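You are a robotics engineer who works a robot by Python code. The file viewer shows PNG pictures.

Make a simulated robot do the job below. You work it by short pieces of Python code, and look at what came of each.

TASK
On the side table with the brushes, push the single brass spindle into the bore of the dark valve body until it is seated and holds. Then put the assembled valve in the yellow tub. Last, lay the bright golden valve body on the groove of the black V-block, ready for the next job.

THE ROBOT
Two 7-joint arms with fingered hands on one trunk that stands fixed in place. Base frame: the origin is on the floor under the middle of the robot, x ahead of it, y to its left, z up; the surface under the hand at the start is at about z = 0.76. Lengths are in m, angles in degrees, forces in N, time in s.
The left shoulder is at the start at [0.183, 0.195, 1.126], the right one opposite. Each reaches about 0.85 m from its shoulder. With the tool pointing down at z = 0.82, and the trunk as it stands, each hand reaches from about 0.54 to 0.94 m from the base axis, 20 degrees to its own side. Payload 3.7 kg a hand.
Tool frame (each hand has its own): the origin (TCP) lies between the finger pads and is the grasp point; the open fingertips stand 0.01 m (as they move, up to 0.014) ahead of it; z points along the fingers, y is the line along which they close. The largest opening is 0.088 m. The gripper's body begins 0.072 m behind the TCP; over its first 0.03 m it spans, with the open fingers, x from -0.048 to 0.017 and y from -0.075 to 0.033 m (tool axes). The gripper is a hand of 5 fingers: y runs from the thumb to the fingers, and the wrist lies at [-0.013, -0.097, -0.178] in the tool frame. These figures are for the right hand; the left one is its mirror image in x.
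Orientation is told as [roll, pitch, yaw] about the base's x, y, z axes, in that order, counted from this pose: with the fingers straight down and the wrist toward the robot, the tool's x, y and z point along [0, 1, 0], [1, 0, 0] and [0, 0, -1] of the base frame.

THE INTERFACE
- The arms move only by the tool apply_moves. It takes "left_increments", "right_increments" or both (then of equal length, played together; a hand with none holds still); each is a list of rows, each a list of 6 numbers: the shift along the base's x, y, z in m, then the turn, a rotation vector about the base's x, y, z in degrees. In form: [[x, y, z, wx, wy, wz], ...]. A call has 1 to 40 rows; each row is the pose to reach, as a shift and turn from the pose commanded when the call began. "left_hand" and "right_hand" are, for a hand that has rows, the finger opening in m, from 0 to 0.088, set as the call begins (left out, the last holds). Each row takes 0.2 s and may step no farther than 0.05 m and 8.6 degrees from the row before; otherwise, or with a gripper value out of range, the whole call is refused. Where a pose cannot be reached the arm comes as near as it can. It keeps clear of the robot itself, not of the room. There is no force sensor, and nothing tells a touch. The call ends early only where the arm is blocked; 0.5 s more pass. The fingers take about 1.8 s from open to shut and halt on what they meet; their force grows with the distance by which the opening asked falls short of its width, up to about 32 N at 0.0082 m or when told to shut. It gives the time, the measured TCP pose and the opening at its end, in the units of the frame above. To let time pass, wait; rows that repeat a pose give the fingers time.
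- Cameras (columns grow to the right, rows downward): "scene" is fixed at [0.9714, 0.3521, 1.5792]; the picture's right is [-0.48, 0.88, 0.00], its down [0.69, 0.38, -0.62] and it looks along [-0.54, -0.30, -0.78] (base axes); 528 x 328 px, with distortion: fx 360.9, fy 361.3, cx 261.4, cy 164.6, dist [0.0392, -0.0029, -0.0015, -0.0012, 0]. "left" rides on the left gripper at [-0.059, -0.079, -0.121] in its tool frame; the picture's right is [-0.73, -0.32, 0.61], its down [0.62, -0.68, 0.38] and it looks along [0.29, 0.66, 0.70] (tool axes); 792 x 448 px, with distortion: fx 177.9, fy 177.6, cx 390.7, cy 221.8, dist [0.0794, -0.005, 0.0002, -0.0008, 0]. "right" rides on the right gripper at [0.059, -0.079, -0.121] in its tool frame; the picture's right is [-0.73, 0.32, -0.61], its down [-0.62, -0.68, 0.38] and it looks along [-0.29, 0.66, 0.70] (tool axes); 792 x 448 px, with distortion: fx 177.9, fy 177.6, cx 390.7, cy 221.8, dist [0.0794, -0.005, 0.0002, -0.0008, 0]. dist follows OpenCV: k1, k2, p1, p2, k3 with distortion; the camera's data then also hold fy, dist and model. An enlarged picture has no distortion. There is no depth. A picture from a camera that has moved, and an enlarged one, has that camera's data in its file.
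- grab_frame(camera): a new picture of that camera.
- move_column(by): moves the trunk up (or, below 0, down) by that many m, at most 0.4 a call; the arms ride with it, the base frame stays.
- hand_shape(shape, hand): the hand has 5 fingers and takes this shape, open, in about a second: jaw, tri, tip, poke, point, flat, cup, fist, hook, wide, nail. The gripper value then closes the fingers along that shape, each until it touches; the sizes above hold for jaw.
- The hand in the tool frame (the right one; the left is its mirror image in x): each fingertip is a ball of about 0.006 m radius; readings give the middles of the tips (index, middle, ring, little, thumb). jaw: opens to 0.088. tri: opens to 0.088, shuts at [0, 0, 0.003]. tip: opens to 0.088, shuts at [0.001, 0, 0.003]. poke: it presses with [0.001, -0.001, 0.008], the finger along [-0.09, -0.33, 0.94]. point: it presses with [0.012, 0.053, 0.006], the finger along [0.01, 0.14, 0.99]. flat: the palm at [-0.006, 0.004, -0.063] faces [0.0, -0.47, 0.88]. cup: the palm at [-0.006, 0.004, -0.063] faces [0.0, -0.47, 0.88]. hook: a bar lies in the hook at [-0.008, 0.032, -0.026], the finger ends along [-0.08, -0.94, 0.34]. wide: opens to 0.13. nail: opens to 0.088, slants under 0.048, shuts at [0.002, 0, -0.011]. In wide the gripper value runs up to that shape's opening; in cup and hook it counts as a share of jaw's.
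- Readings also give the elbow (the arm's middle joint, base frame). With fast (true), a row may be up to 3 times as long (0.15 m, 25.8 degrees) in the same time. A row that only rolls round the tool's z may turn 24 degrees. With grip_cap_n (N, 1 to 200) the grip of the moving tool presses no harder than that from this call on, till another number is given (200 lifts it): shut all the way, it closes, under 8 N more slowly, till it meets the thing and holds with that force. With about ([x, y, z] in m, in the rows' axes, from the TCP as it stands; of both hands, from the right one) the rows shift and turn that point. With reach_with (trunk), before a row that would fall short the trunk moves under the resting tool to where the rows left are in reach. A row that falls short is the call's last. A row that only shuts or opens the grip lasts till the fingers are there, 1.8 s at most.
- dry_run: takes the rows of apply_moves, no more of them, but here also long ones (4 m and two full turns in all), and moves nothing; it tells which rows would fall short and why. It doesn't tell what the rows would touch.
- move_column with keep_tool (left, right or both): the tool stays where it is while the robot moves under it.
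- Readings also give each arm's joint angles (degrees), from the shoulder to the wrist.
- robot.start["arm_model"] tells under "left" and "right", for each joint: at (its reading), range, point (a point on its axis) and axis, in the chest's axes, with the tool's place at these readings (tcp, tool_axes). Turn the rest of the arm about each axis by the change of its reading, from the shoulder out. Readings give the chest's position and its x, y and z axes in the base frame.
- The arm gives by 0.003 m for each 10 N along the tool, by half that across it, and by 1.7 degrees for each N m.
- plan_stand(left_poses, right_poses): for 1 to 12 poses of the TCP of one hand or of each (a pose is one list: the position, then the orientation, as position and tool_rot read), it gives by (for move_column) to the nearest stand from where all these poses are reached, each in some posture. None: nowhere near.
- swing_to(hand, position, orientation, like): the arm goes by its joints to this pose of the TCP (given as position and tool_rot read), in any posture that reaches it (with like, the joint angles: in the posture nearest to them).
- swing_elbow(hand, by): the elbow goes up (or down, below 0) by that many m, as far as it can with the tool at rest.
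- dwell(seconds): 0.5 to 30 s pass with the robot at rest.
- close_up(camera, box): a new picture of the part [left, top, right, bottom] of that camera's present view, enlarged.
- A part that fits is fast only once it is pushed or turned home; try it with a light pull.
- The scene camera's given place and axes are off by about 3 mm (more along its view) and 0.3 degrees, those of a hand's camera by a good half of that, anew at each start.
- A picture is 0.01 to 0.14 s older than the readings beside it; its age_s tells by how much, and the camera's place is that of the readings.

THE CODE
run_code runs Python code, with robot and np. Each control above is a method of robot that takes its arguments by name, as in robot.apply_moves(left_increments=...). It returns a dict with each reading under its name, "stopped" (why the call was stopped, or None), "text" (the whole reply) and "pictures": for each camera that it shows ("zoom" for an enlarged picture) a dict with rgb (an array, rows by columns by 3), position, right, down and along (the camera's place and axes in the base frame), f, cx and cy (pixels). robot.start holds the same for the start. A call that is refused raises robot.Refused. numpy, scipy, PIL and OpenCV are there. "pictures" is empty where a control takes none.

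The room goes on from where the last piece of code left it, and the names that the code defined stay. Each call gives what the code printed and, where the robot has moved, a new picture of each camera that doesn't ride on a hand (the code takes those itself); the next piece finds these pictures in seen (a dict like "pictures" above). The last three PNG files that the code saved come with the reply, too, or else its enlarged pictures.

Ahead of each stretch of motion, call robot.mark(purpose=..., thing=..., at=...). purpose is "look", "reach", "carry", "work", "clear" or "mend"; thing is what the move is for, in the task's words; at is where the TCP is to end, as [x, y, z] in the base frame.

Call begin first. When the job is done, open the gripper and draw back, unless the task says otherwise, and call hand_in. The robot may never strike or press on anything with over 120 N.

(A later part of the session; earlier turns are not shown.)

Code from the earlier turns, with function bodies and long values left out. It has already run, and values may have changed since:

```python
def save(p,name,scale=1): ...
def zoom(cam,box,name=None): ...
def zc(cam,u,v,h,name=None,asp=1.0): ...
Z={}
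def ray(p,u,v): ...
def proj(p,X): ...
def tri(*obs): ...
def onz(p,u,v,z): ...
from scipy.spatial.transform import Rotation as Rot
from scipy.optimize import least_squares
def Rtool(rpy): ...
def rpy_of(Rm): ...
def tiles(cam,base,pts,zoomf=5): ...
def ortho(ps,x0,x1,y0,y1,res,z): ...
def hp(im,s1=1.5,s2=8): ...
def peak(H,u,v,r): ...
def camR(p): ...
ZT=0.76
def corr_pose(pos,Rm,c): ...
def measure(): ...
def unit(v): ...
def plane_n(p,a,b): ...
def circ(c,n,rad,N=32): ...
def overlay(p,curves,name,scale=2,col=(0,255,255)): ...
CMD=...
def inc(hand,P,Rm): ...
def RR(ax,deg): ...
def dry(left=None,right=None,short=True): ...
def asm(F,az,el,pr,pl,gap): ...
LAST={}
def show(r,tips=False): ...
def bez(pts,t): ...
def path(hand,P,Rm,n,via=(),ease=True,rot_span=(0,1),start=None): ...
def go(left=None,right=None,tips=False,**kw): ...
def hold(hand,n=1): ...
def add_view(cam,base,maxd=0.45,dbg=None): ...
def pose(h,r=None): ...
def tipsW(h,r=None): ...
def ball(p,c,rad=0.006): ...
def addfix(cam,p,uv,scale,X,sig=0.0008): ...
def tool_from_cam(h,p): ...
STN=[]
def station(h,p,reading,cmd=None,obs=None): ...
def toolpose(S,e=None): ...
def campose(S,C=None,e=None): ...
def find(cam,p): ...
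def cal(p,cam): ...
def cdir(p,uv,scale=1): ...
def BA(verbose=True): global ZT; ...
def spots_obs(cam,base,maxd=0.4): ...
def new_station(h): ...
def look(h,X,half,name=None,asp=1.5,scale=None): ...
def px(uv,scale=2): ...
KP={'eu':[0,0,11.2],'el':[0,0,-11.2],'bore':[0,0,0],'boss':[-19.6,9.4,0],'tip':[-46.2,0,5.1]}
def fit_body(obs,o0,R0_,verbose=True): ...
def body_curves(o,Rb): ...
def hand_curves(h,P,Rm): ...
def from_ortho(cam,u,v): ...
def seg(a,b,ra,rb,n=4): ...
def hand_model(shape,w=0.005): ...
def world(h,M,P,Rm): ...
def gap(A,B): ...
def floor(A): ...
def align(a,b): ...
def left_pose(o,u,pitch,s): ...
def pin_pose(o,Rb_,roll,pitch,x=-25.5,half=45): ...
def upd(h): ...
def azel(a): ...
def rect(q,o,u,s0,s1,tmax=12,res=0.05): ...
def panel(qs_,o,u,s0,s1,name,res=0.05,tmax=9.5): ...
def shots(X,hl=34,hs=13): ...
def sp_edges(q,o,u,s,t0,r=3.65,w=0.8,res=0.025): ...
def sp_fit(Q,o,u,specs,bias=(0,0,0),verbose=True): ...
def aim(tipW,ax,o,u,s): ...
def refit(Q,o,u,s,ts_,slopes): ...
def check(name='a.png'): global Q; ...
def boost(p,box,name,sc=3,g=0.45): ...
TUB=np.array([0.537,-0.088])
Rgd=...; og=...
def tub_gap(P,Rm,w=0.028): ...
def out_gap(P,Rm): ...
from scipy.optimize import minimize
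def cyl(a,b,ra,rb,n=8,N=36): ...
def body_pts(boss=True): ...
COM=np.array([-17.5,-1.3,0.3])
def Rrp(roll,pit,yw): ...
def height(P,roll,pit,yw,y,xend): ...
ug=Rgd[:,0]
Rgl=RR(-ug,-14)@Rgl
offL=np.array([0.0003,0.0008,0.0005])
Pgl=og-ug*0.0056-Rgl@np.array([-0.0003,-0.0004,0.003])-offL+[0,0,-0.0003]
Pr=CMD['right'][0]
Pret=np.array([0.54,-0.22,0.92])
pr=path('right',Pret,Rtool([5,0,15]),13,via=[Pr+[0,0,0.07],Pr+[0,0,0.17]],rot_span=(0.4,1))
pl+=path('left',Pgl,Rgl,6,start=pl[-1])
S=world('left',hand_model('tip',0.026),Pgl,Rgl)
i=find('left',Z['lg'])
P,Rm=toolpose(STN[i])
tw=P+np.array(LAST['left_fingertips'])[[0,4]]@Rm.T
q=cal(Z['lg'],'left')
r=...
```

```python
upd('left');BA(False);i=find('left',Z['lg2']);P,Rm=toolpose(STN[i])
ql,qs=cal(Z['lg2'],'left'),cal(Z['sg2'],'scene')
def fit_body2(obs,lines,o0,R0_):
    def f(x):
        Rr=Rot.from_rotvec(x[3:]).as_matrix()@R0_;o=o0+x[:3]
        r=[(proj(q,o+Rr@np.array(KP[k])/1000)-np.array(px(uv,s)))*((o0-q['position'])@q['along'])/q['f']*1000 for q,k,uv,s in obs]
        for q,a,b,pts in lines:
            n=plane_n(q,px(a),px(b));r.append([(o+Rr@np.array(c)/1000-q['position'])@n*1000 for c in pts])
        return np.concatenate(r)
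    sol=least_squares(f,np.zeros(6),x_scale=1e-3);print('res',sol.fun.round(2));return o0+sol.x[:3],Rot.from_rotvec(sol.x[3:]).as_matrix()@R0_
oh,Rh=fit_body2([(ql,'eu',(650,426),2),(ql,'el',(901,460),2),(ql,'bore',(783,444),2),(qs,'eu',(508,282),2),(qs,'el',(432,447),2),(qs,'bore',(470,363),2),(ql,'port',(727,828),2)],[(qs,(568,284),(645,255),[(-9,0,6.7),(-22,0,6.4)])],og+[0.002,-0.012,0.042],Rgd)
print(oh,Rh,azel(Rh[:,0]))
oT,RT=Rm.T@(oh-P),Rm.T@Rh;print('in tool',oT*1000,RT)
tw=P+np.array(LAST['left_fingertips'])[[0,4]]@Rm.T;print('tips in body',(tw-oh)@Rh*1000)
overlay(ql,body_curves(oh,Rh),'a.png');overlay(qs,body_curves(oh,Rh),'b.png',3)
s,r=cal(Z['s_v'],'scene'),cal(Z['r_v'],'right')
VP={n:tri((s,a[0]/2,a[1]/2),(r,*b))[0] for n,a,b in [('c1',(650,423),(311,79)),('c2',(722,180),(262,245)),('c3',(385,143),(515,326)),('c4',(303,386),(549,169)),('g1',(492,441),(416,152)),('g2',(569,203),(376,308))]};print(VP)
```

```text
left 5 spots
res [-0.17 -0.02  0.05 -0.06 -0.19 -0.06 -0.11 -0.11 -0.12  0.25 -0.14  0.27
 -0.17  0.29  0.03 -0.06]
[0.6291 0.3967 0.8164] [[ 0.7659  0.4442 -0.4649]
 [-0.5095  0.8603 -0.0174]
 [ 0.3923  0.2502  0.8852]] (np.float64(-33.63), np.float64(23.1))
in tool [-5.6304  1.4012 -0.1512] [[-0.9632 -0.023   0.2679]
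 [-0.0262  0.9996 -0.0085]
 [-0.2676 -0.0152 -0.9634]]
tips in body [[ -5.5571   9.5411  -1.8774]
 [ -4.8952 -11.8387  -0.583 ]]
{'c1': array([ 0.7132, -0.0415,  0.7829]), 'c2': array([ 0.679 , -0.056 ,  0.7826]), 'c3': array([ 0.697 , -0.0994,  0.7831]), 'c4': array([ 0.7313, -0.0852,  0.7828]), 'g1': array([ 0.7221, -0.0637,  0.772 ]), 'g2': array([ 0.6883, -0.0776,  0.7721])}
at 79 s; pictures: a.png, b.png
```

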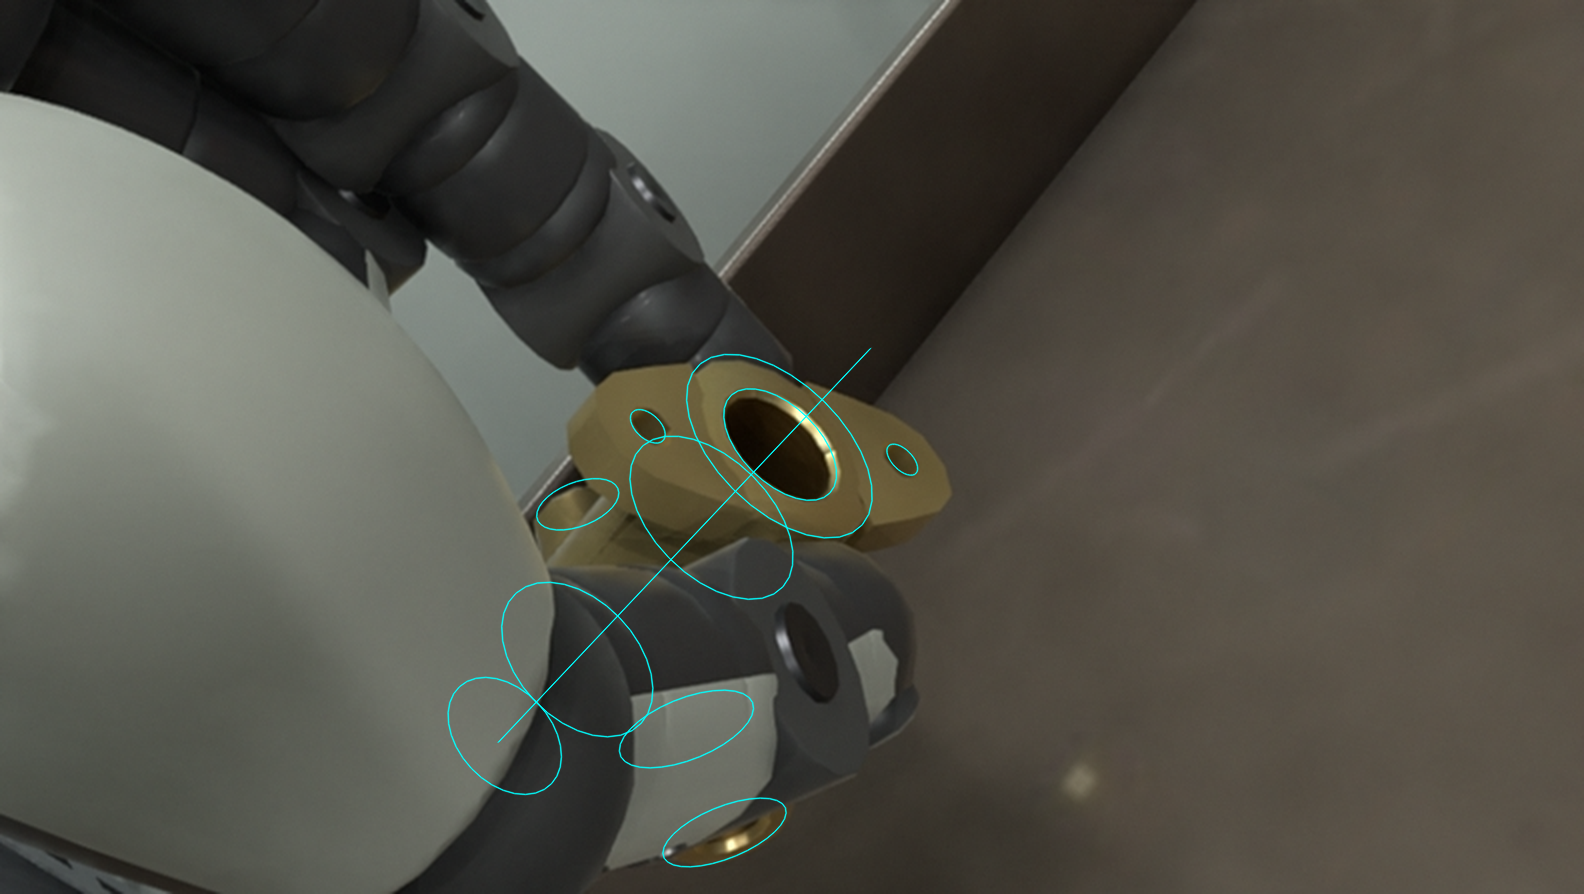

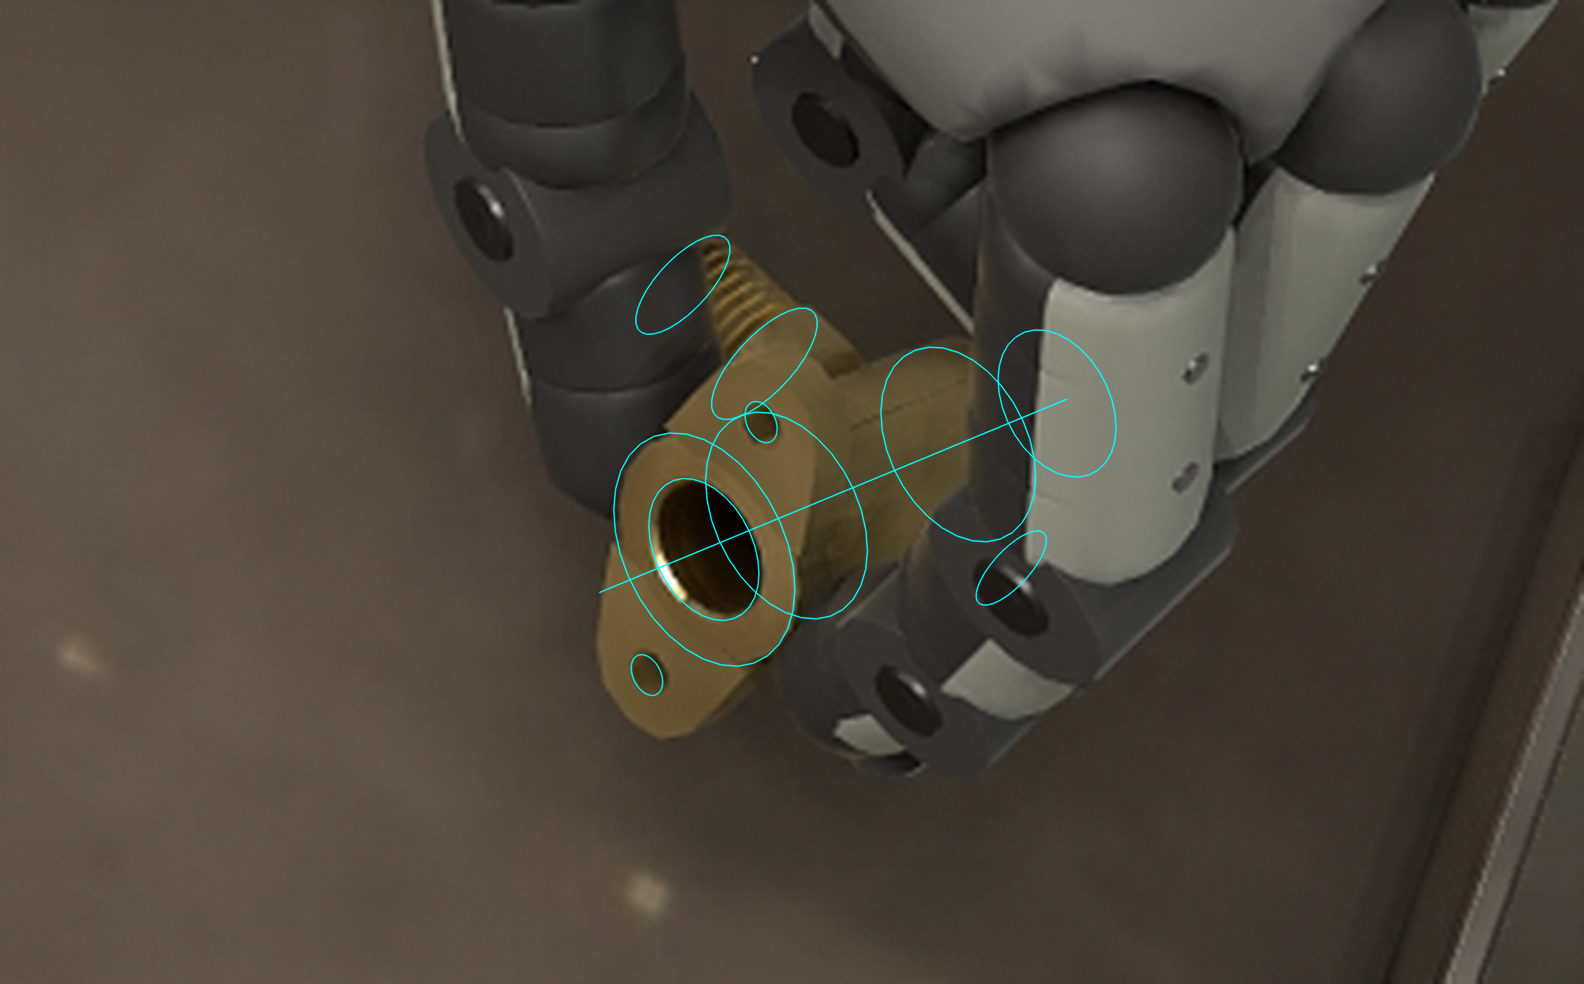

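```python
Pb=body_pts(True)
def finger_pts():
    out=[]
    for sg,y0 in((1,11.1),(-1,10.3)):
        for dy in(0,3.5,7):
            c=np.array([-0.7,sg*(y0+dy),3.0]);k=np.arange(200);zz=1-2*(k+0.5)/200;ph=k*2.39996
            out.append(c+6.5*np.c_[np.sqrt(1-zz**2)*np.cos(ph),np.sqrt(1-zz**2)*np.sin(ph),zz])
            out.append(np.array([c+[x,sg*y,7.6] for x in(-4,0,4) for y in(0.5,3)]))
    return (np.vstack(out)-oT*1000)@RT
Pf=finger_pts()
for xend in(-6,-7.5,-9,-10.5):
    res=[]
    for roll in range(0,36,5):
        for pit in range(-4,31,3):
            for y in(-3,-2,-1,0,1):
                hb,hf=height(Pb,roll,pit,0,y,xend),height(Pf,roll,pit,0,y,xend)+0.7
                res.append((round(max(hb,hf),2),round(hb,1),round(hf,1),roll,pit,y))
    res.sort();print(xend,[tuple(float(v) for v in x) for x in res[:4]])
```

```text
-6 [(5.6, 5.6, 5.4, 0.0, 29.0, -1.0), (5.87, 4.7, 5.9, 0.0, 26.0, -1.0), (5.87, 5.1, 5.9, 0.0, 26.0, -2.0), (5.87, 5.7, 5.9, 0.0, 26.0, 0.0)]
-7.5 [(5.6, 5.6, 5.4, 0.0, 29.0, -1.0), (5.87, 4.7, 5.9, 0.0, 26.0, -1.0), (5.87, 5.1, 5.9, 0.0, 26.0, -2.0), (5.87, 5.7, 5.9, 0.0, 26.0, 0.0)]
-9 [(4.42, 4.0, 4.4, 5.0, 23.0, -1.0), (4.42, 4.3, 4.4, 5.0, 23.0, -2.0), (4.74, 4.7, 3.4, 0.0, 26.0, -1.0), (4.79, 4.8, 4.0, 5.0, 26.0, -1.0)]
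-10.5 [(3.43, 3.4, 1.0, 35.0, 14.0, -3.0), (3.46, 3.5, 2.0, 35.0, 14.0, -2.0), (3.58, 3.6, -0.9, 35.0, 17.0, -2.0), (3.62, 3.6, 1.3, 30.0, 17.0, -2.0)]
at 79 s; pictures: none, as the robot has not moved
```

```python
gdir=unit((VP['g2']-VP['g1']+VP['c2']-VP['c1']+VP['c3']-VP['c4'])*[1,1,0]);cen=np.mean([VP[k] for k in('c1','c2','c3','c4')],0)
RV=np.stack([gdir,np.cross([0,0,1],gdir),[0,0,1]],1);print(cen,azel(gdir))
def place_pose(oT,RT,roll=2,pit=26,y=-1,xend=-7,extra=0.0):
    Pf=finger_pts();h=max(height(Pb,roll,pit,0,y,xend),height(Pf,roll,pit,0,y,xend)+0.5)+extra
    Rw=RV@Rrp(roll,pit,0);com=cen+RV@np.array([18.35+COM[0]-xend,y,h])/1000
    o=com-Rw@COM/1000;Rm=Rw@RT.T;return o-Rm@oT,Rm,h
Pp,Rp,h=place_pose(oT,RT);print(Pp,rpy_of(Rp),h)
Ppre=Pp+[0,0,0.015];P0=CMD['left'][0]
pl=path('left',Ppre,Rp,23,via=[P0+[0.005,-0.08,0.05],Ppre+[-0.01,0.04,0.08]],rot_span=(0,0.97))
print(min(gap(world('right',hand_model('tip',0.026),*CMD['right']),world('left',hand_model('tip',0.01),*b))[0] for b in pl))
rr=dry(pl+[(Pp,Rp)])
if rr and 'every row is in reach' in rr['text']:
    robot.mark(purpose='carry',thing='bright golden valve body',at=[float(x) for x in Pp])
    r=go(pl,None,True)
    upd('left');BA(False)
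    Z['lv']=look('left',cen+[0,0,0.01]+gdir*0.01,40,'a.png',1.77);Z['sv']=look('scene',cen+[0,0,0.01],16,'b.png');Z['rv']=look('right',cen+[0,0,0.01],34,'c.png',1.77)
```

```text
[ 0.7051 -0.0705  0.7829] (np.float64(-157.41), np.float64(0.0))
[ 0.6878 -0.0764  0.7954] [-10.4325   2.8907 -67.1524] 6.307285768841975
169
every row is in reach
t 83.8 stopped None
left [0.6869, -0.0767, 0.8121] [-10.5, 2.6, -66.8] w 0.0097 err mm [-0.9 -0.3  1.7] j [75.9, 4.5, -42.3, 70.7, 58.3, -79.1, -22.7]
  tips [[-0.0017, 0.0108, 0.0036], [0.0064, -0.003, -0.0489], [0.0204, -0.0033, -0.0544], [0.0319, -0.0044, -0.0595], [0.0007, -0.0099, 0.0024]]
right [0.5388, -0.2201, 0.9207] [4.9, 0.1, 14.7] w 0.0258 err mm [-1.2 -0.1  0.7] j [132.1, 79.5, -113.2, 139.0, -121.2, 55.0, -123.7]
  tips [[0.0, 0.0191, 0.0043], [-0.0069, -0.0023, -0.0393], [-0.0213, -0.0065, -0.0474], [-0.0307, -0.0075, -0.0527], [-0.0002, -0.0202, 0.0012]]
left 5 spots
at 84 s; pictures: scene, a.png, b.png, c.png
```

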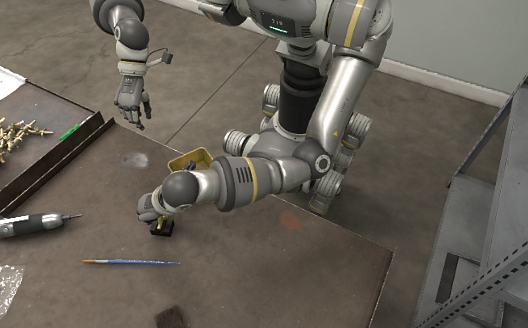

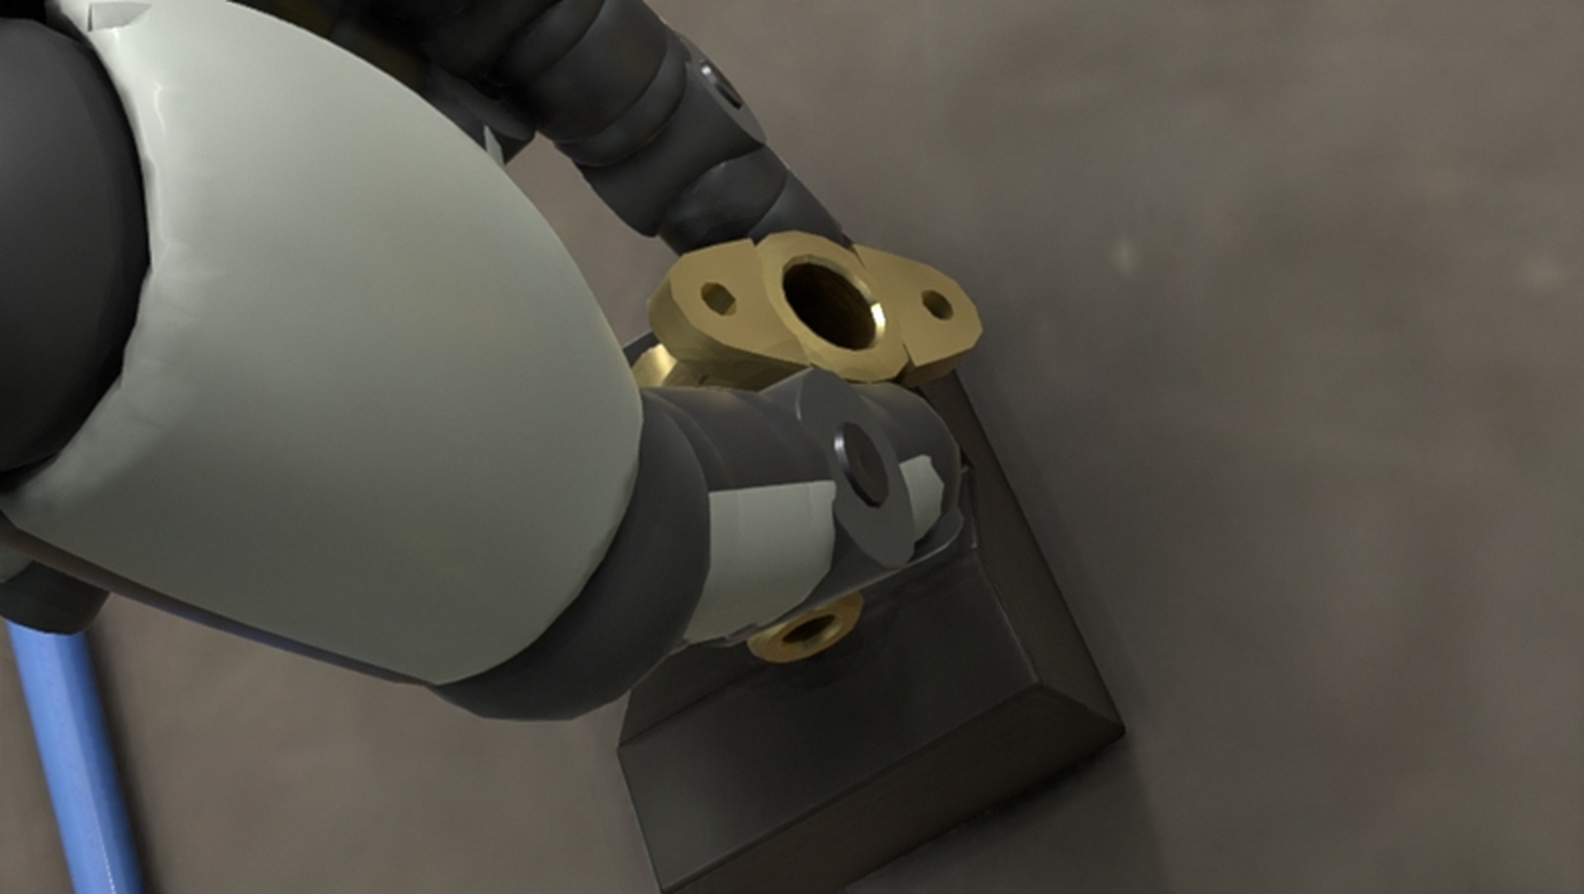

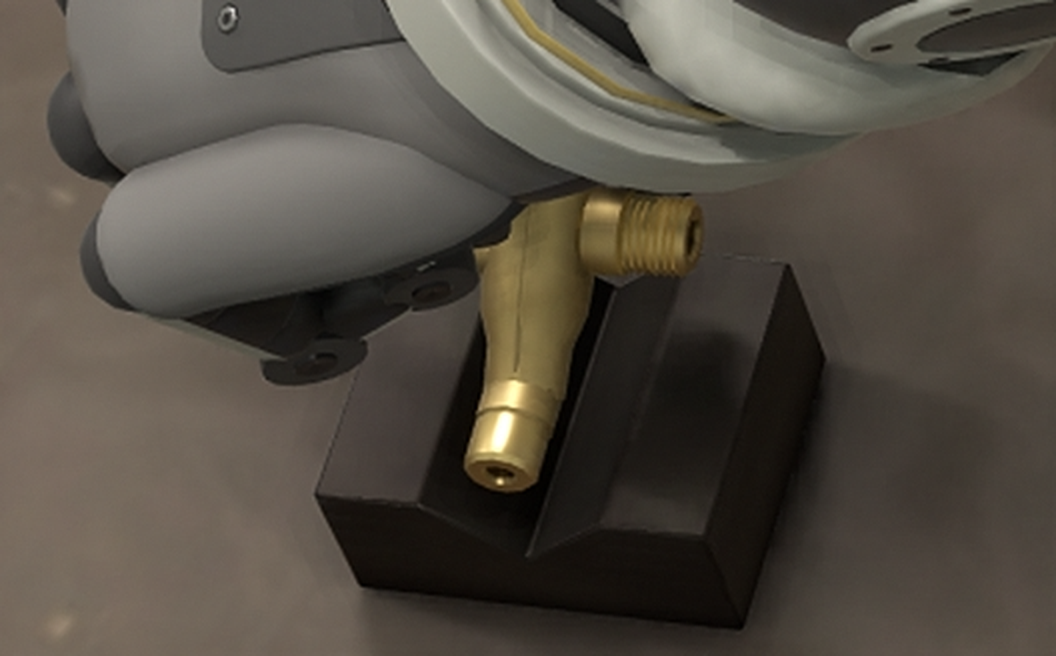

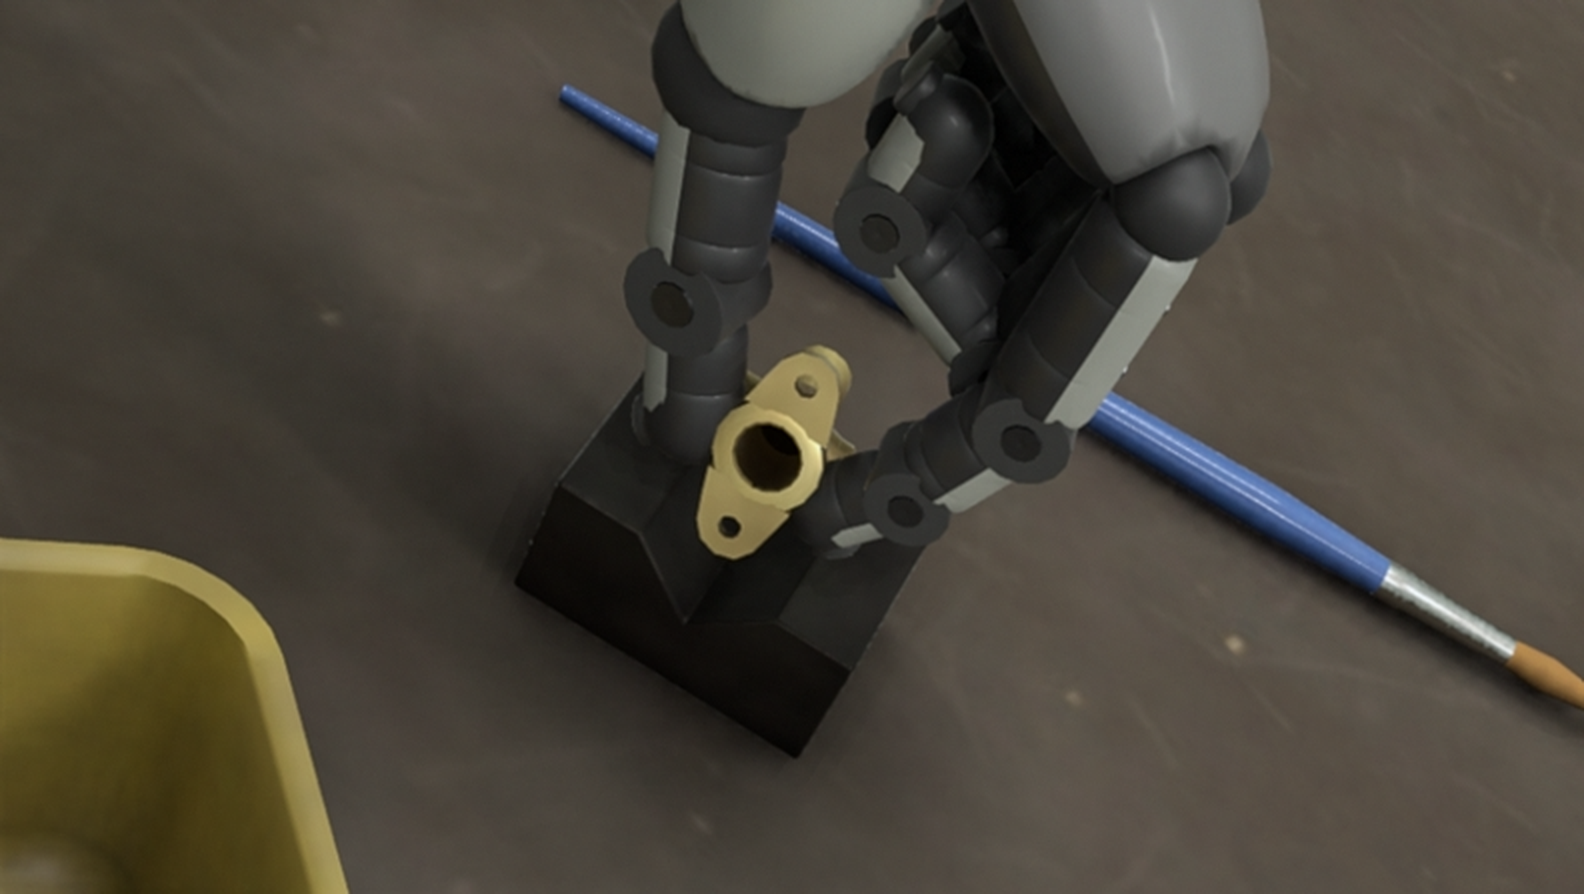

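```python
upd('right');BA(False)
ql,qs,qr=cal(Z['lv'],'left'),cal(Z['sv'],'scene'),cal(Z['rv'],'right')
P,Rm=toolpose(STN[find('left',Z['lv'])])
oh,Rh=fit_body2([(ql,'eu',(718,298),2),(ql,'el',(937,304),2),(ql,'bore',(834,303),2),(ql,'port',(807,630),2),(qs,'port',(693,234),2),(qs,'tip',(500,474),2),(qr,'eu',(806,385),2),(qr,'el',(729,527),2),(qr,'bore',(768,456),2)],[],P+Rm@oT,Rm@RT)
print('block corner check',proj(qr,VP['g2'])*2,proj(qr,VP['c2'])*2,proj(ql,VP['c2'])*2,proj(qs,VP['g1'])*2)
Rl_=RV.T@Rh;print('body in block frame: pitch',np.degrees(np.arcsin(Rl_[2,0])),'yaw',np.degrees(np.arctan2(Rl_[1,0],Rl_[0,0])),'roll',np.degrees(np.arctan2(-Rl_[2,1],Rl_[2,2])),'com',RV.T@(oh+Rh@COM/1000-cen)*1000)
oT,RT=Rm.T@(oh-P),Rm.T@Rh;print(oT*1000,RT)
Pc_,Rc_=CMD['left']
for roll in(0,5,10):
    for pit in(23,26,29):
        Pf=finger_pts();print(roll,pit,round(height(Pb,roll,pit,0,-1,-7.5),1),round(height(Pf,roll,pit,0,-1,-7.5),1),end=' | ')
```

```text
right 3 spots
res [-0.   -0.16  0.03 -0.04 -0.11 -0.24  0.09  0.39 -0.09  0.2   0.04 -0.12
  0.04 -0.11  0.01  0.05 -0.11  0.09]
block corner check [685.6594 621.4603] [559.4003 484.9254] [1039.5017  683.6195] [527.6828 557.0616]
body in block frame: pitch 28.482561687686164 yaw 2.1200520569080528 roll -0.4421196778448322 com [ 8.0357 -2.3371 22.4363]
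[-5.1603  0.5208 -0.8174] [[-0.9509  0.0209  0.3089]
 [ 0.0021  0.9981 -0.061 ]
 [-0.3096 -0.0573 -0.9491]]
0 23 4.8 6.7 | 0 26 4.7 6.2 | 0 29 5.6 5.7 | 5 23 4.0 8.0 | 5 26 4.8 6.9 | 5 29 5.7 4.1 | 10 23 4.0 6.2 | 10 26 4.8 5.6 | 10 29 6.2 5.1 |
at 84 s; pictures: 860_zoom.png, 861_zoom.png, 862_zoom.png
```

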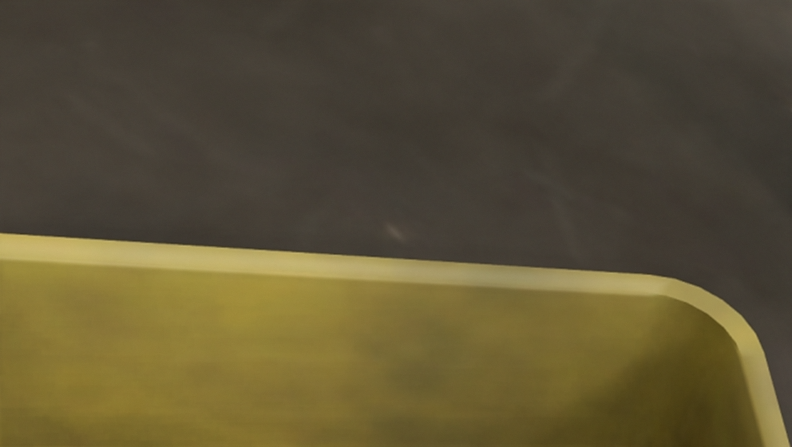

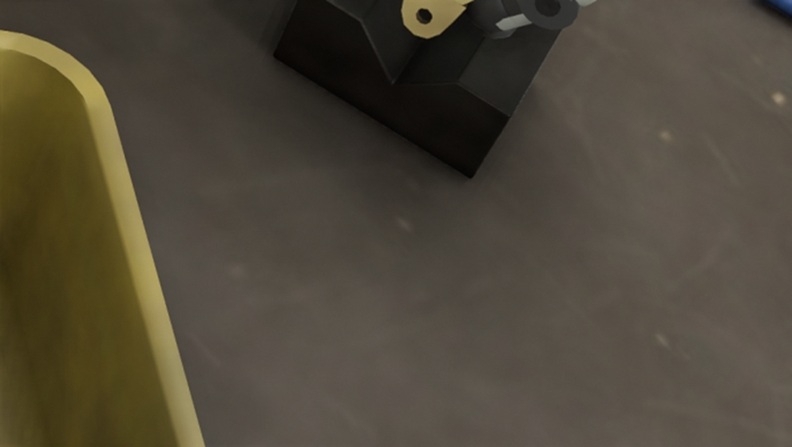

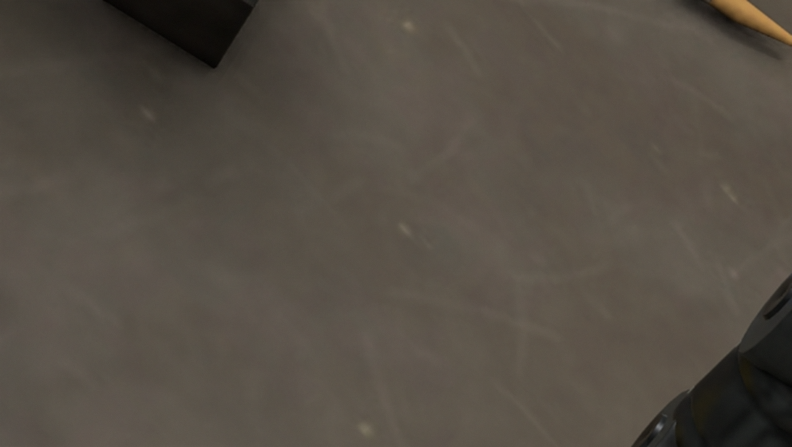

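```python
import inspect
print(CMD['left'][0], rpy_of(CMD['left'][1]))
print(P, oT)
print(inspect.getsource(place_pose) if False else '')
for rr,pp in [(5,28.5),(5,29),(0,28.5)]:
    out=place_pose(oT,RT,rr,pp,-1,-7.5,0)
    print(out[0], rpy_of(out[1]), out[2])
import types
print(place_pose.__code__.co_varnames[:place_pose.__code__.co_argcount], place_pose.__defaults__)
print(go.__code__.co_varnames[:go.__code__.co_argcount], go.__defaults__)
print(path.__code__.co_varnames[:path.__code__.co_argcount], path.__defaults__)
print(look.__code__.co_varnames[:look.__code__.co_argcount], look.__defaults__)
```

```text
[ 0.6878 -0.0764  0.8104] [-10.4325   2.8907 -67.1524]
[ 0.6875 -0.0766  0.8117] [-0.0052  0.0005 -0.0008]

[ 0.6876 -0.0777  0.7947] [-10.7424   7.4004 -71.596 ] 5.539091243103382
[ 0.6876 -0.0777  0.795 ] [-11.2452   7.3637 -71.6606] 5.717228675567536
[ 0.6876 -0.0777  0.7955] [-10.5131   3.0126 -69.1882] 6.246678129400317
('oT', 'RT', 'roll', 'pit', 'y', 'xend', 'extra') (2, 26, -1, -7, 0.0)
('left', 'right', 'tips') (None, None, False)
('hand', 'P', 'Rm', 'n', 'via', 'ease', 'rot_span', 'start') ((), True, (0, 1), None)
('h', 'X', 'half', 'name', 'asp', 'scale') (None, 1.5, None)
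at 84 s; pictures: none, as the robot has not moved
```

```python
Pt,Rp,h=place_pose(oT,RT,5,28.5,-1,-7.5,0)
Pp=Pt-(P-CMD['left'][0])
print(Pp)
robot.mark(purpose='carry',thing='bright golden valve body',at=[float(v) for v in Pp])
r=go(path('left',Pp,Rp,4),None,True)
print(r['text'][:900] if isinstance(r,dict) else r)
a=look('right',cen+np.array([0,0,0.008]),0.04,'a.png')
b=look('left',cen+np.array([0,0,0.008]),0.04,'b.png')
c=look('scene',cen+np.array([0,0,0.008]),0.06,'c.png')
```

```text
[ 0.6878 -0.0775  0.7935]
t 85.1 stopped None
left [0.6882, -0.0762, 0.7939] [-11.0, 7.2, -71.6] w 0.0097 err mm [0.4 1.3 0.4] j [78.7, 1.8, -44.5, 62.7, 59.2, -81.3, -28.3]
  tips [[-0.0017, 0.0108, 0.0036], [0.0064, -0.003, -0.0489], [0.0204, -0.0033, -0.0544], [0.0319, -0.0044, -0.0595], [0.0007, -0.0099, 0.0024]]
right [0.5387, -0.22, 0.9208] [4.9, 0.1, 14.7] w 0.0258 err mm [-1.3  0.   0.8] j [132.1, 79.5, -113.2, 139.0, -121.2, 55.0, -123.7]
  tips [[0.0, 0.0191, 0.0043], [-0.0069, -0.0023, -0.0393], [-0.0213, -0.0065, -0.0474], [-0.0307, -0.0075, -0.0527], [-0.0002, -0.0202, 0.0012]]
time_s: 85.1
left_position: [0.6882, -0.0762, 0.7939]
left_tool_rot: [-11.0, 7.2, -71.6]
left_grip_width: 0.0097
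left_shape: tip
left_fingertips: [[-0.0017, 0.0108, 0.0036], [0.0064, -0.003, -0.0489], [0.0204, -0.0033, -0.0544], [0.0319, -0.0044, -0.0595], [0.0007, -0.0099, 0.0024]]
left_joint angles: [78.7, 1.8, -44.5, 62.7, 59.2, -81.3, -28.3]
left_elbow: [0.4587, 0.1831, 0.9362]
right_position: [0.5387, -0.22, 0.9208]
right_tool_rot: [4.9, 0.1, 14.7]
right_grip_width: 0.0258
right_shape: tip
right_fingertips: [[0.0, 0.0191, 0.0043], [-0.0069, -0.0023, -0.0393], [-0.0213, -0.0065, -0.0474], [-0.0307, -0.0075, -0.0527], [-0.0002, -0.0202, 0.0012]]
right_joint angles: [132.1, 79.5, -113.2, 139.0, -121.2, 55.0, -123.7]
right_elbow: [0.2696, -0.5176, 1.1376]
left joints allow a turn about the tool's z of: [30.0, -130.0]
trunk travel left (down, up): [-0.15, 0.265]
chest position: [0.1643, 
Traceback (most recent call last):
  File "code72", line 7, in <module>
    a=look('right',cen+np.array([0,0,0.008]),0.04,'a.png')
  File "code25", line 8, in look
    p=zc(h,u,v,half,None,asp)
  File "code2", line 8, in zc
    return zoom(cam,[int(u-h*asp),int(v-h),int(u+h*asp),int(v+h)],name)
  File "code2", line 3, in zoom
    r=robot.close_up(camera=cam,box=list(box))
Refused: the box must be [left, top, right, bottom]
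at 85 s; pictures: scene
```

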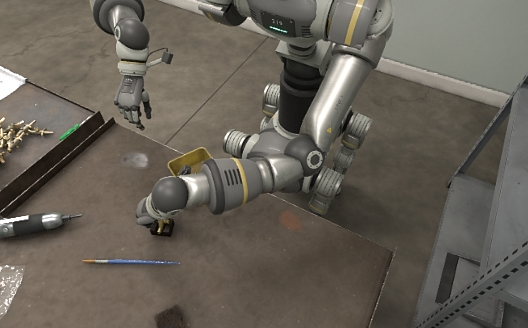

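```python
X=cen+np.array([0,0,0.008])
a=look('right',X,28,'a.png')
b=look('left',X,50,'b.png')
c=look('scene',X,22,'c.png')
```

```text
at 85 s; pictures: a.png, b.png, c.png
```

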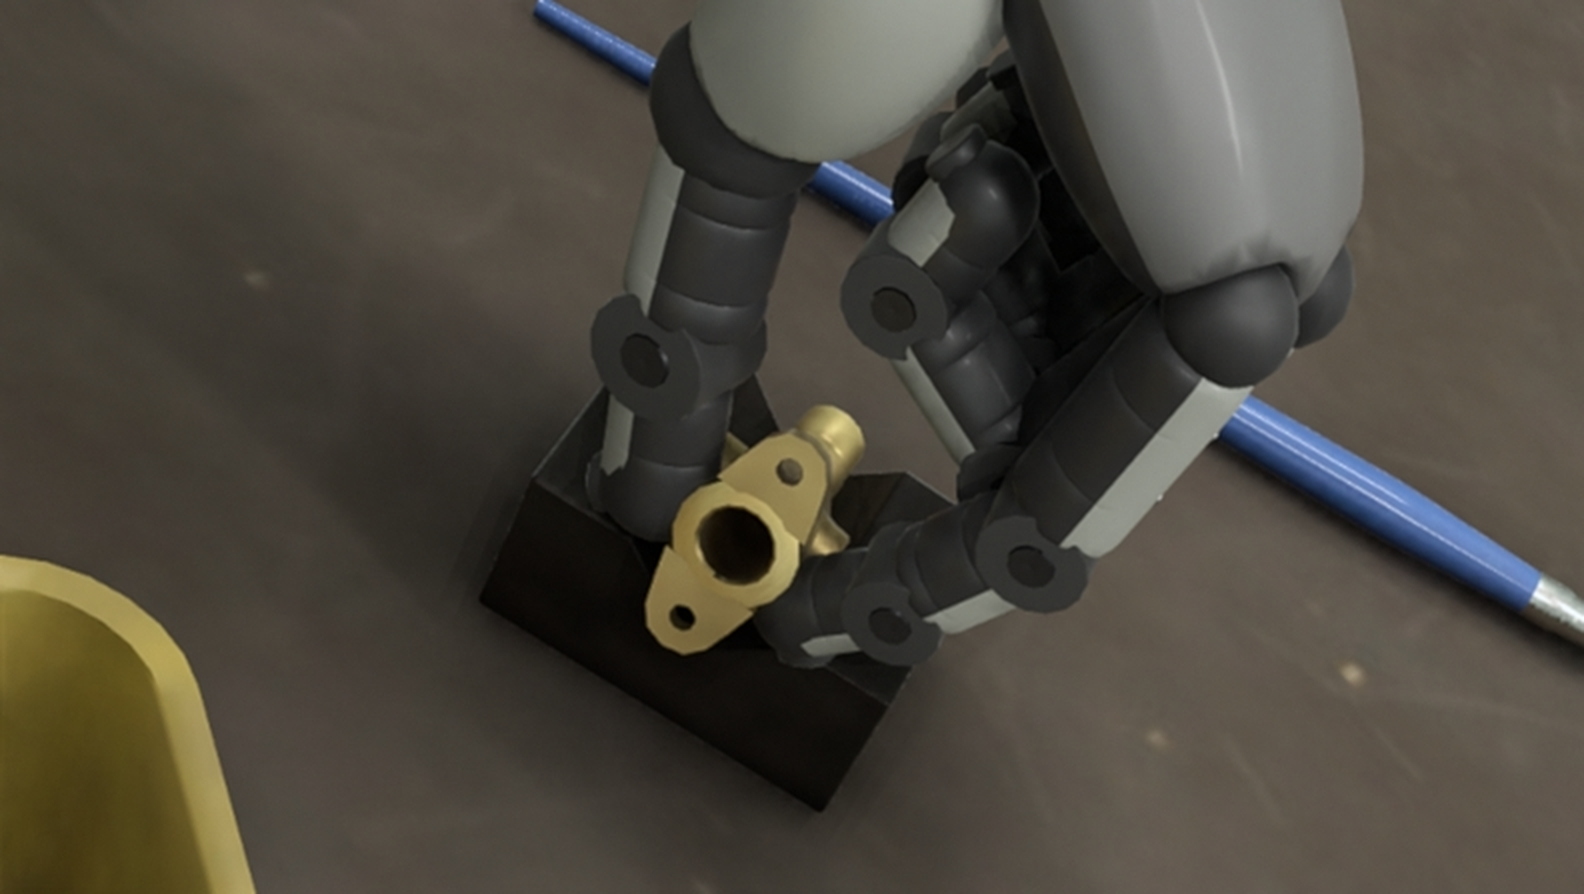

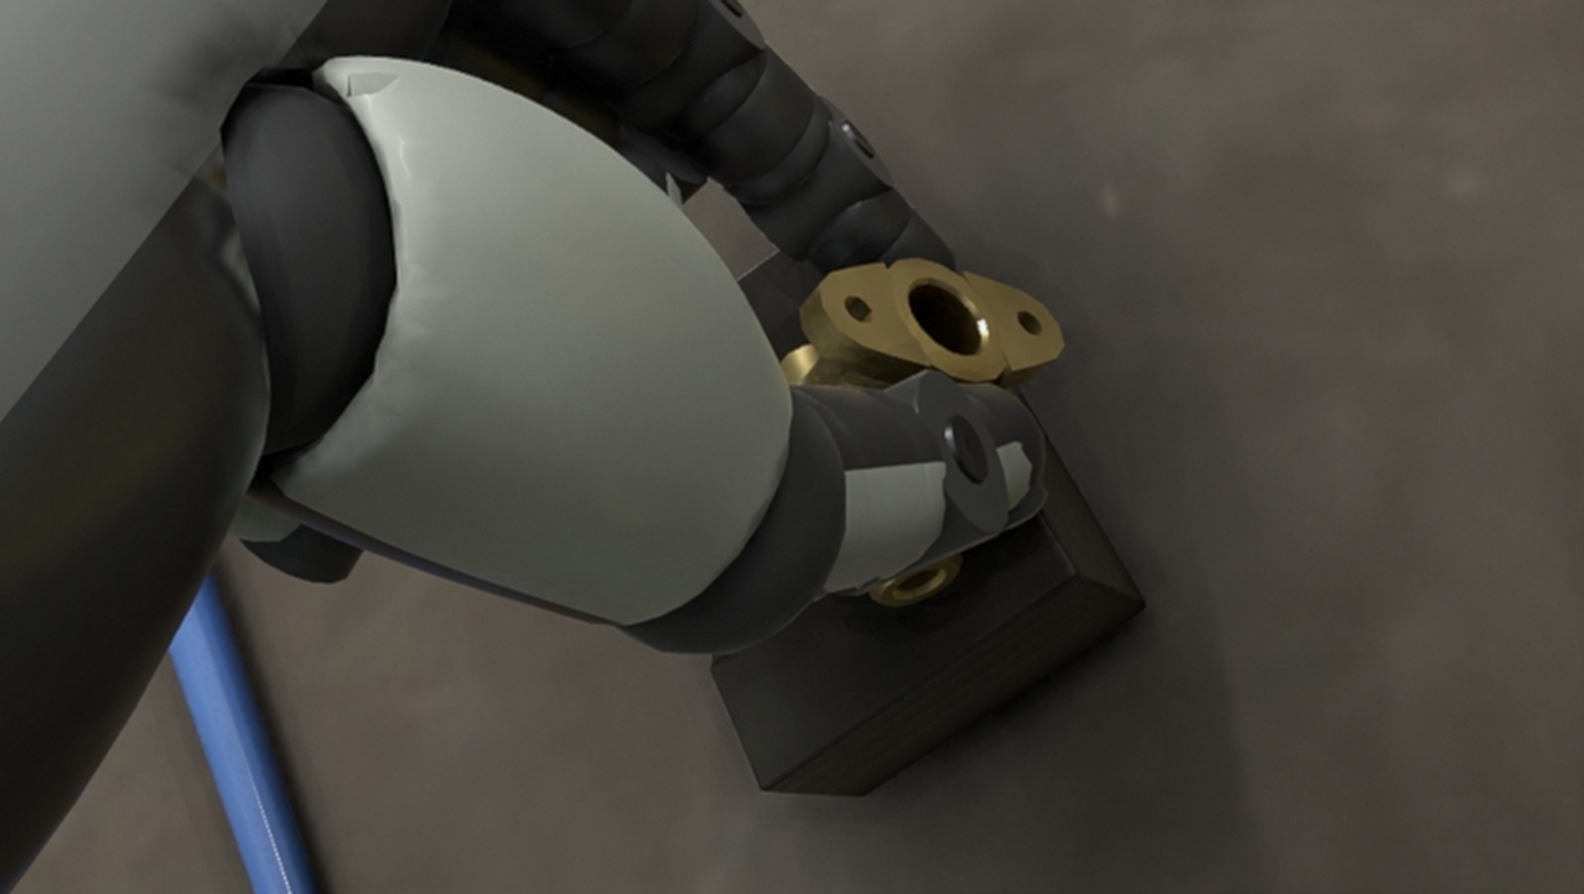

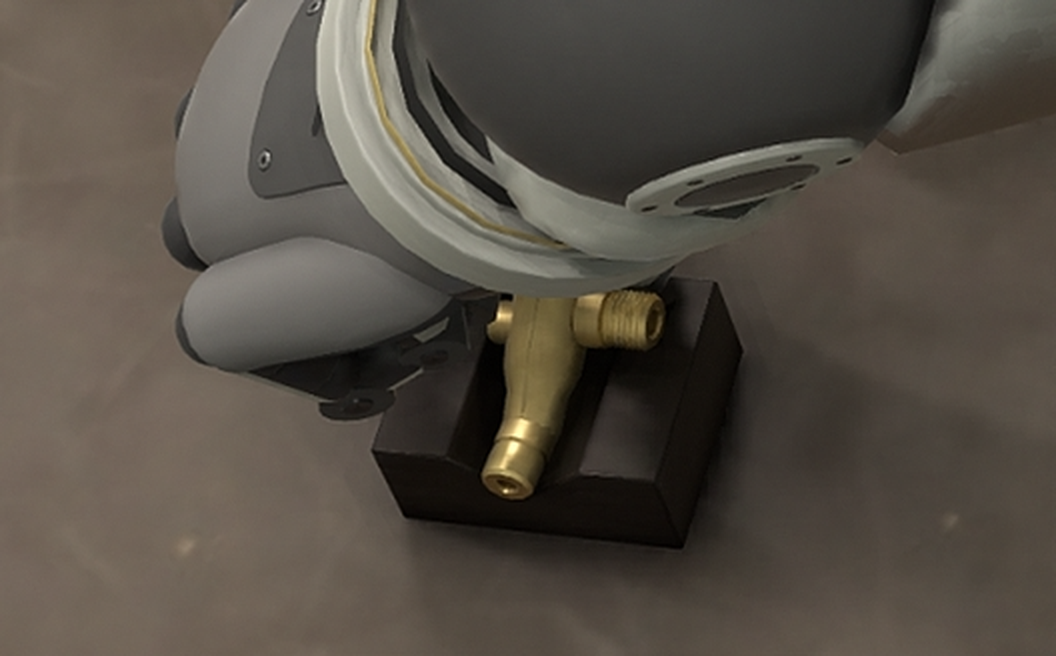

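```python
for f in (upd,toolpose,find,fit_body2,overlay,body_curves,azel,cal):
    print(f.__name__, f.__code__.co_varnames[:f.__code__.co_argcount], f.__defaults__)
try:
    upd('left'); BA(False)
    Pn,Rn=toolpose(STN[find('left',b)])
    print(Pn, rpy_of(Rn))
    on=Pn+Rn@oT; Rb=Rn@RT
    print('o in block', RV.T@(on-cen)*1000)
    print(RV.T@Rb)
    print('old', RV.T@(oh-cen)*1000, RV.T@Rh)
except Exception as e:
    import traceback; traceback.print_exc()
print(KP)
```

```text
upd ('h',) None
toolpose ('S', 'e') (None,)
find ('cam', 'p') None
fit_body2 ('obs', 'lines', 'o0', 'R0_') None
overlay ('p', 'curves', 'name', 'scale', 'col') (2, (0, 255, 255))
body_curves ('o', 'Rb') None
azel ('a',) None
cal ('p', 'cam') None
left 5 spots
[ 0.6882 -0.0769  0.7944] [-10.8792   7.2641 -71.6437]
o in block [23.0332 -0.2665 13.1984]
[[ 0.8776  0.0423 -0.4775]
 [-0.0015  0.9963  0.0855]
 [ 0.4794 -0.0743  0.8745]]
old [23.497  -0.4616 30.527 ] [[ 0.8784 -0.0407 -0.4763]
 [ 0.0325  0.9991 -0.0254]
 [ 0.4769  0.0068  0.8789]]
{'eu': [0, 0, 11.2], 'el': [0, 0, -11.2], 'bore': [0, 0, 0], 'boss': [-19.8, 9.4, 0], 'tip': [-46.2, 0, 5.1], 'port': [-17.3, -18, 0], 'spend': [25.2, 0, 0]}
at 85 s; pictures: 877_zoom.png, 878_zoom.png, 879_zoom.png
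```

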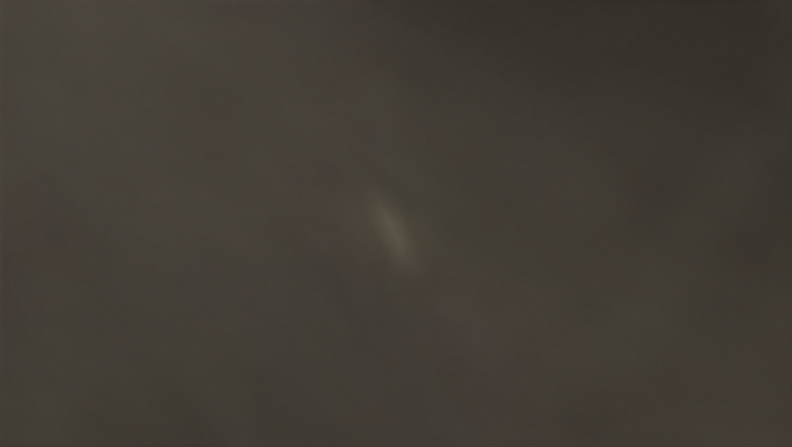

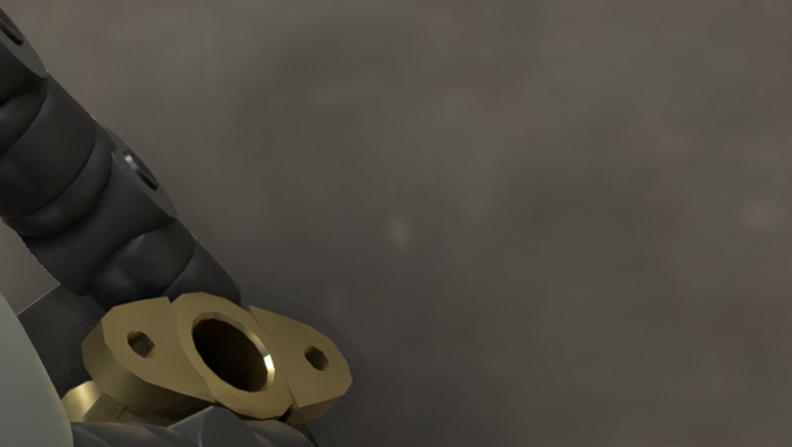

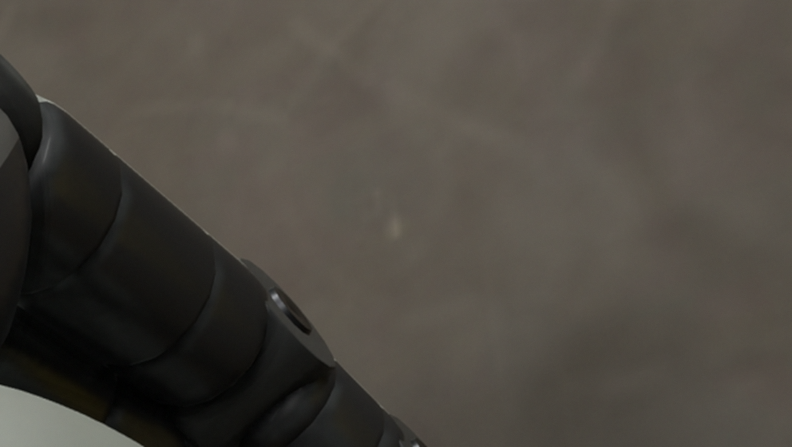

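```python
robot.mark(purpose='clear',thing='bright golden valve body',at=[float(v) for v in CMD['left'][0]])
r=go(hold('left',1),None,True,left_hand=0.024)
X=cen+np.array([0,0,0.008])
a=look('right',X,28,'a.png')
b=look('left',X,50,'b.png')
c=look('scene',X,22,'c.png')
```

```text
t 86.6 stopped None
left [0.6887, -0.0771, 0.7962] [-10.9, 7.0, -71.6] w 0.0294 err mm [0.9 0.4 2.7] j [78.7, 1.8, -44.4, 62.8, 59.3, -81.3, -28.3]
  tips [[0.0005, 0.0205, 0.0023], [0.0083, -0.0032, -0.041], [0.0209, -0.0056, -0.0491], [0.0313, -0.0059, -0.0554], [-0.0006, -0.0187, 0.0018]]
right [0.5385, -0.22, 0.9207] [4.9, 0.1, 14.7] w 0.0258 err mm [-1.5  0.   0.7] j [132.1, 79.5, -113.2, 138.9, -121.2, 54.9, -123.7]
  tips [[0.0, 0.0191, 0.0043], [-0.0069, -0.0023, -0.0393], [-0.0213, -0.0065, -0.0474], [-0.0307, -0.0075, -0.0527], [-0.0002, -0.0202, 0.0012]]
at 87 s; pictures: scene, a.png, b.png, c.png
```

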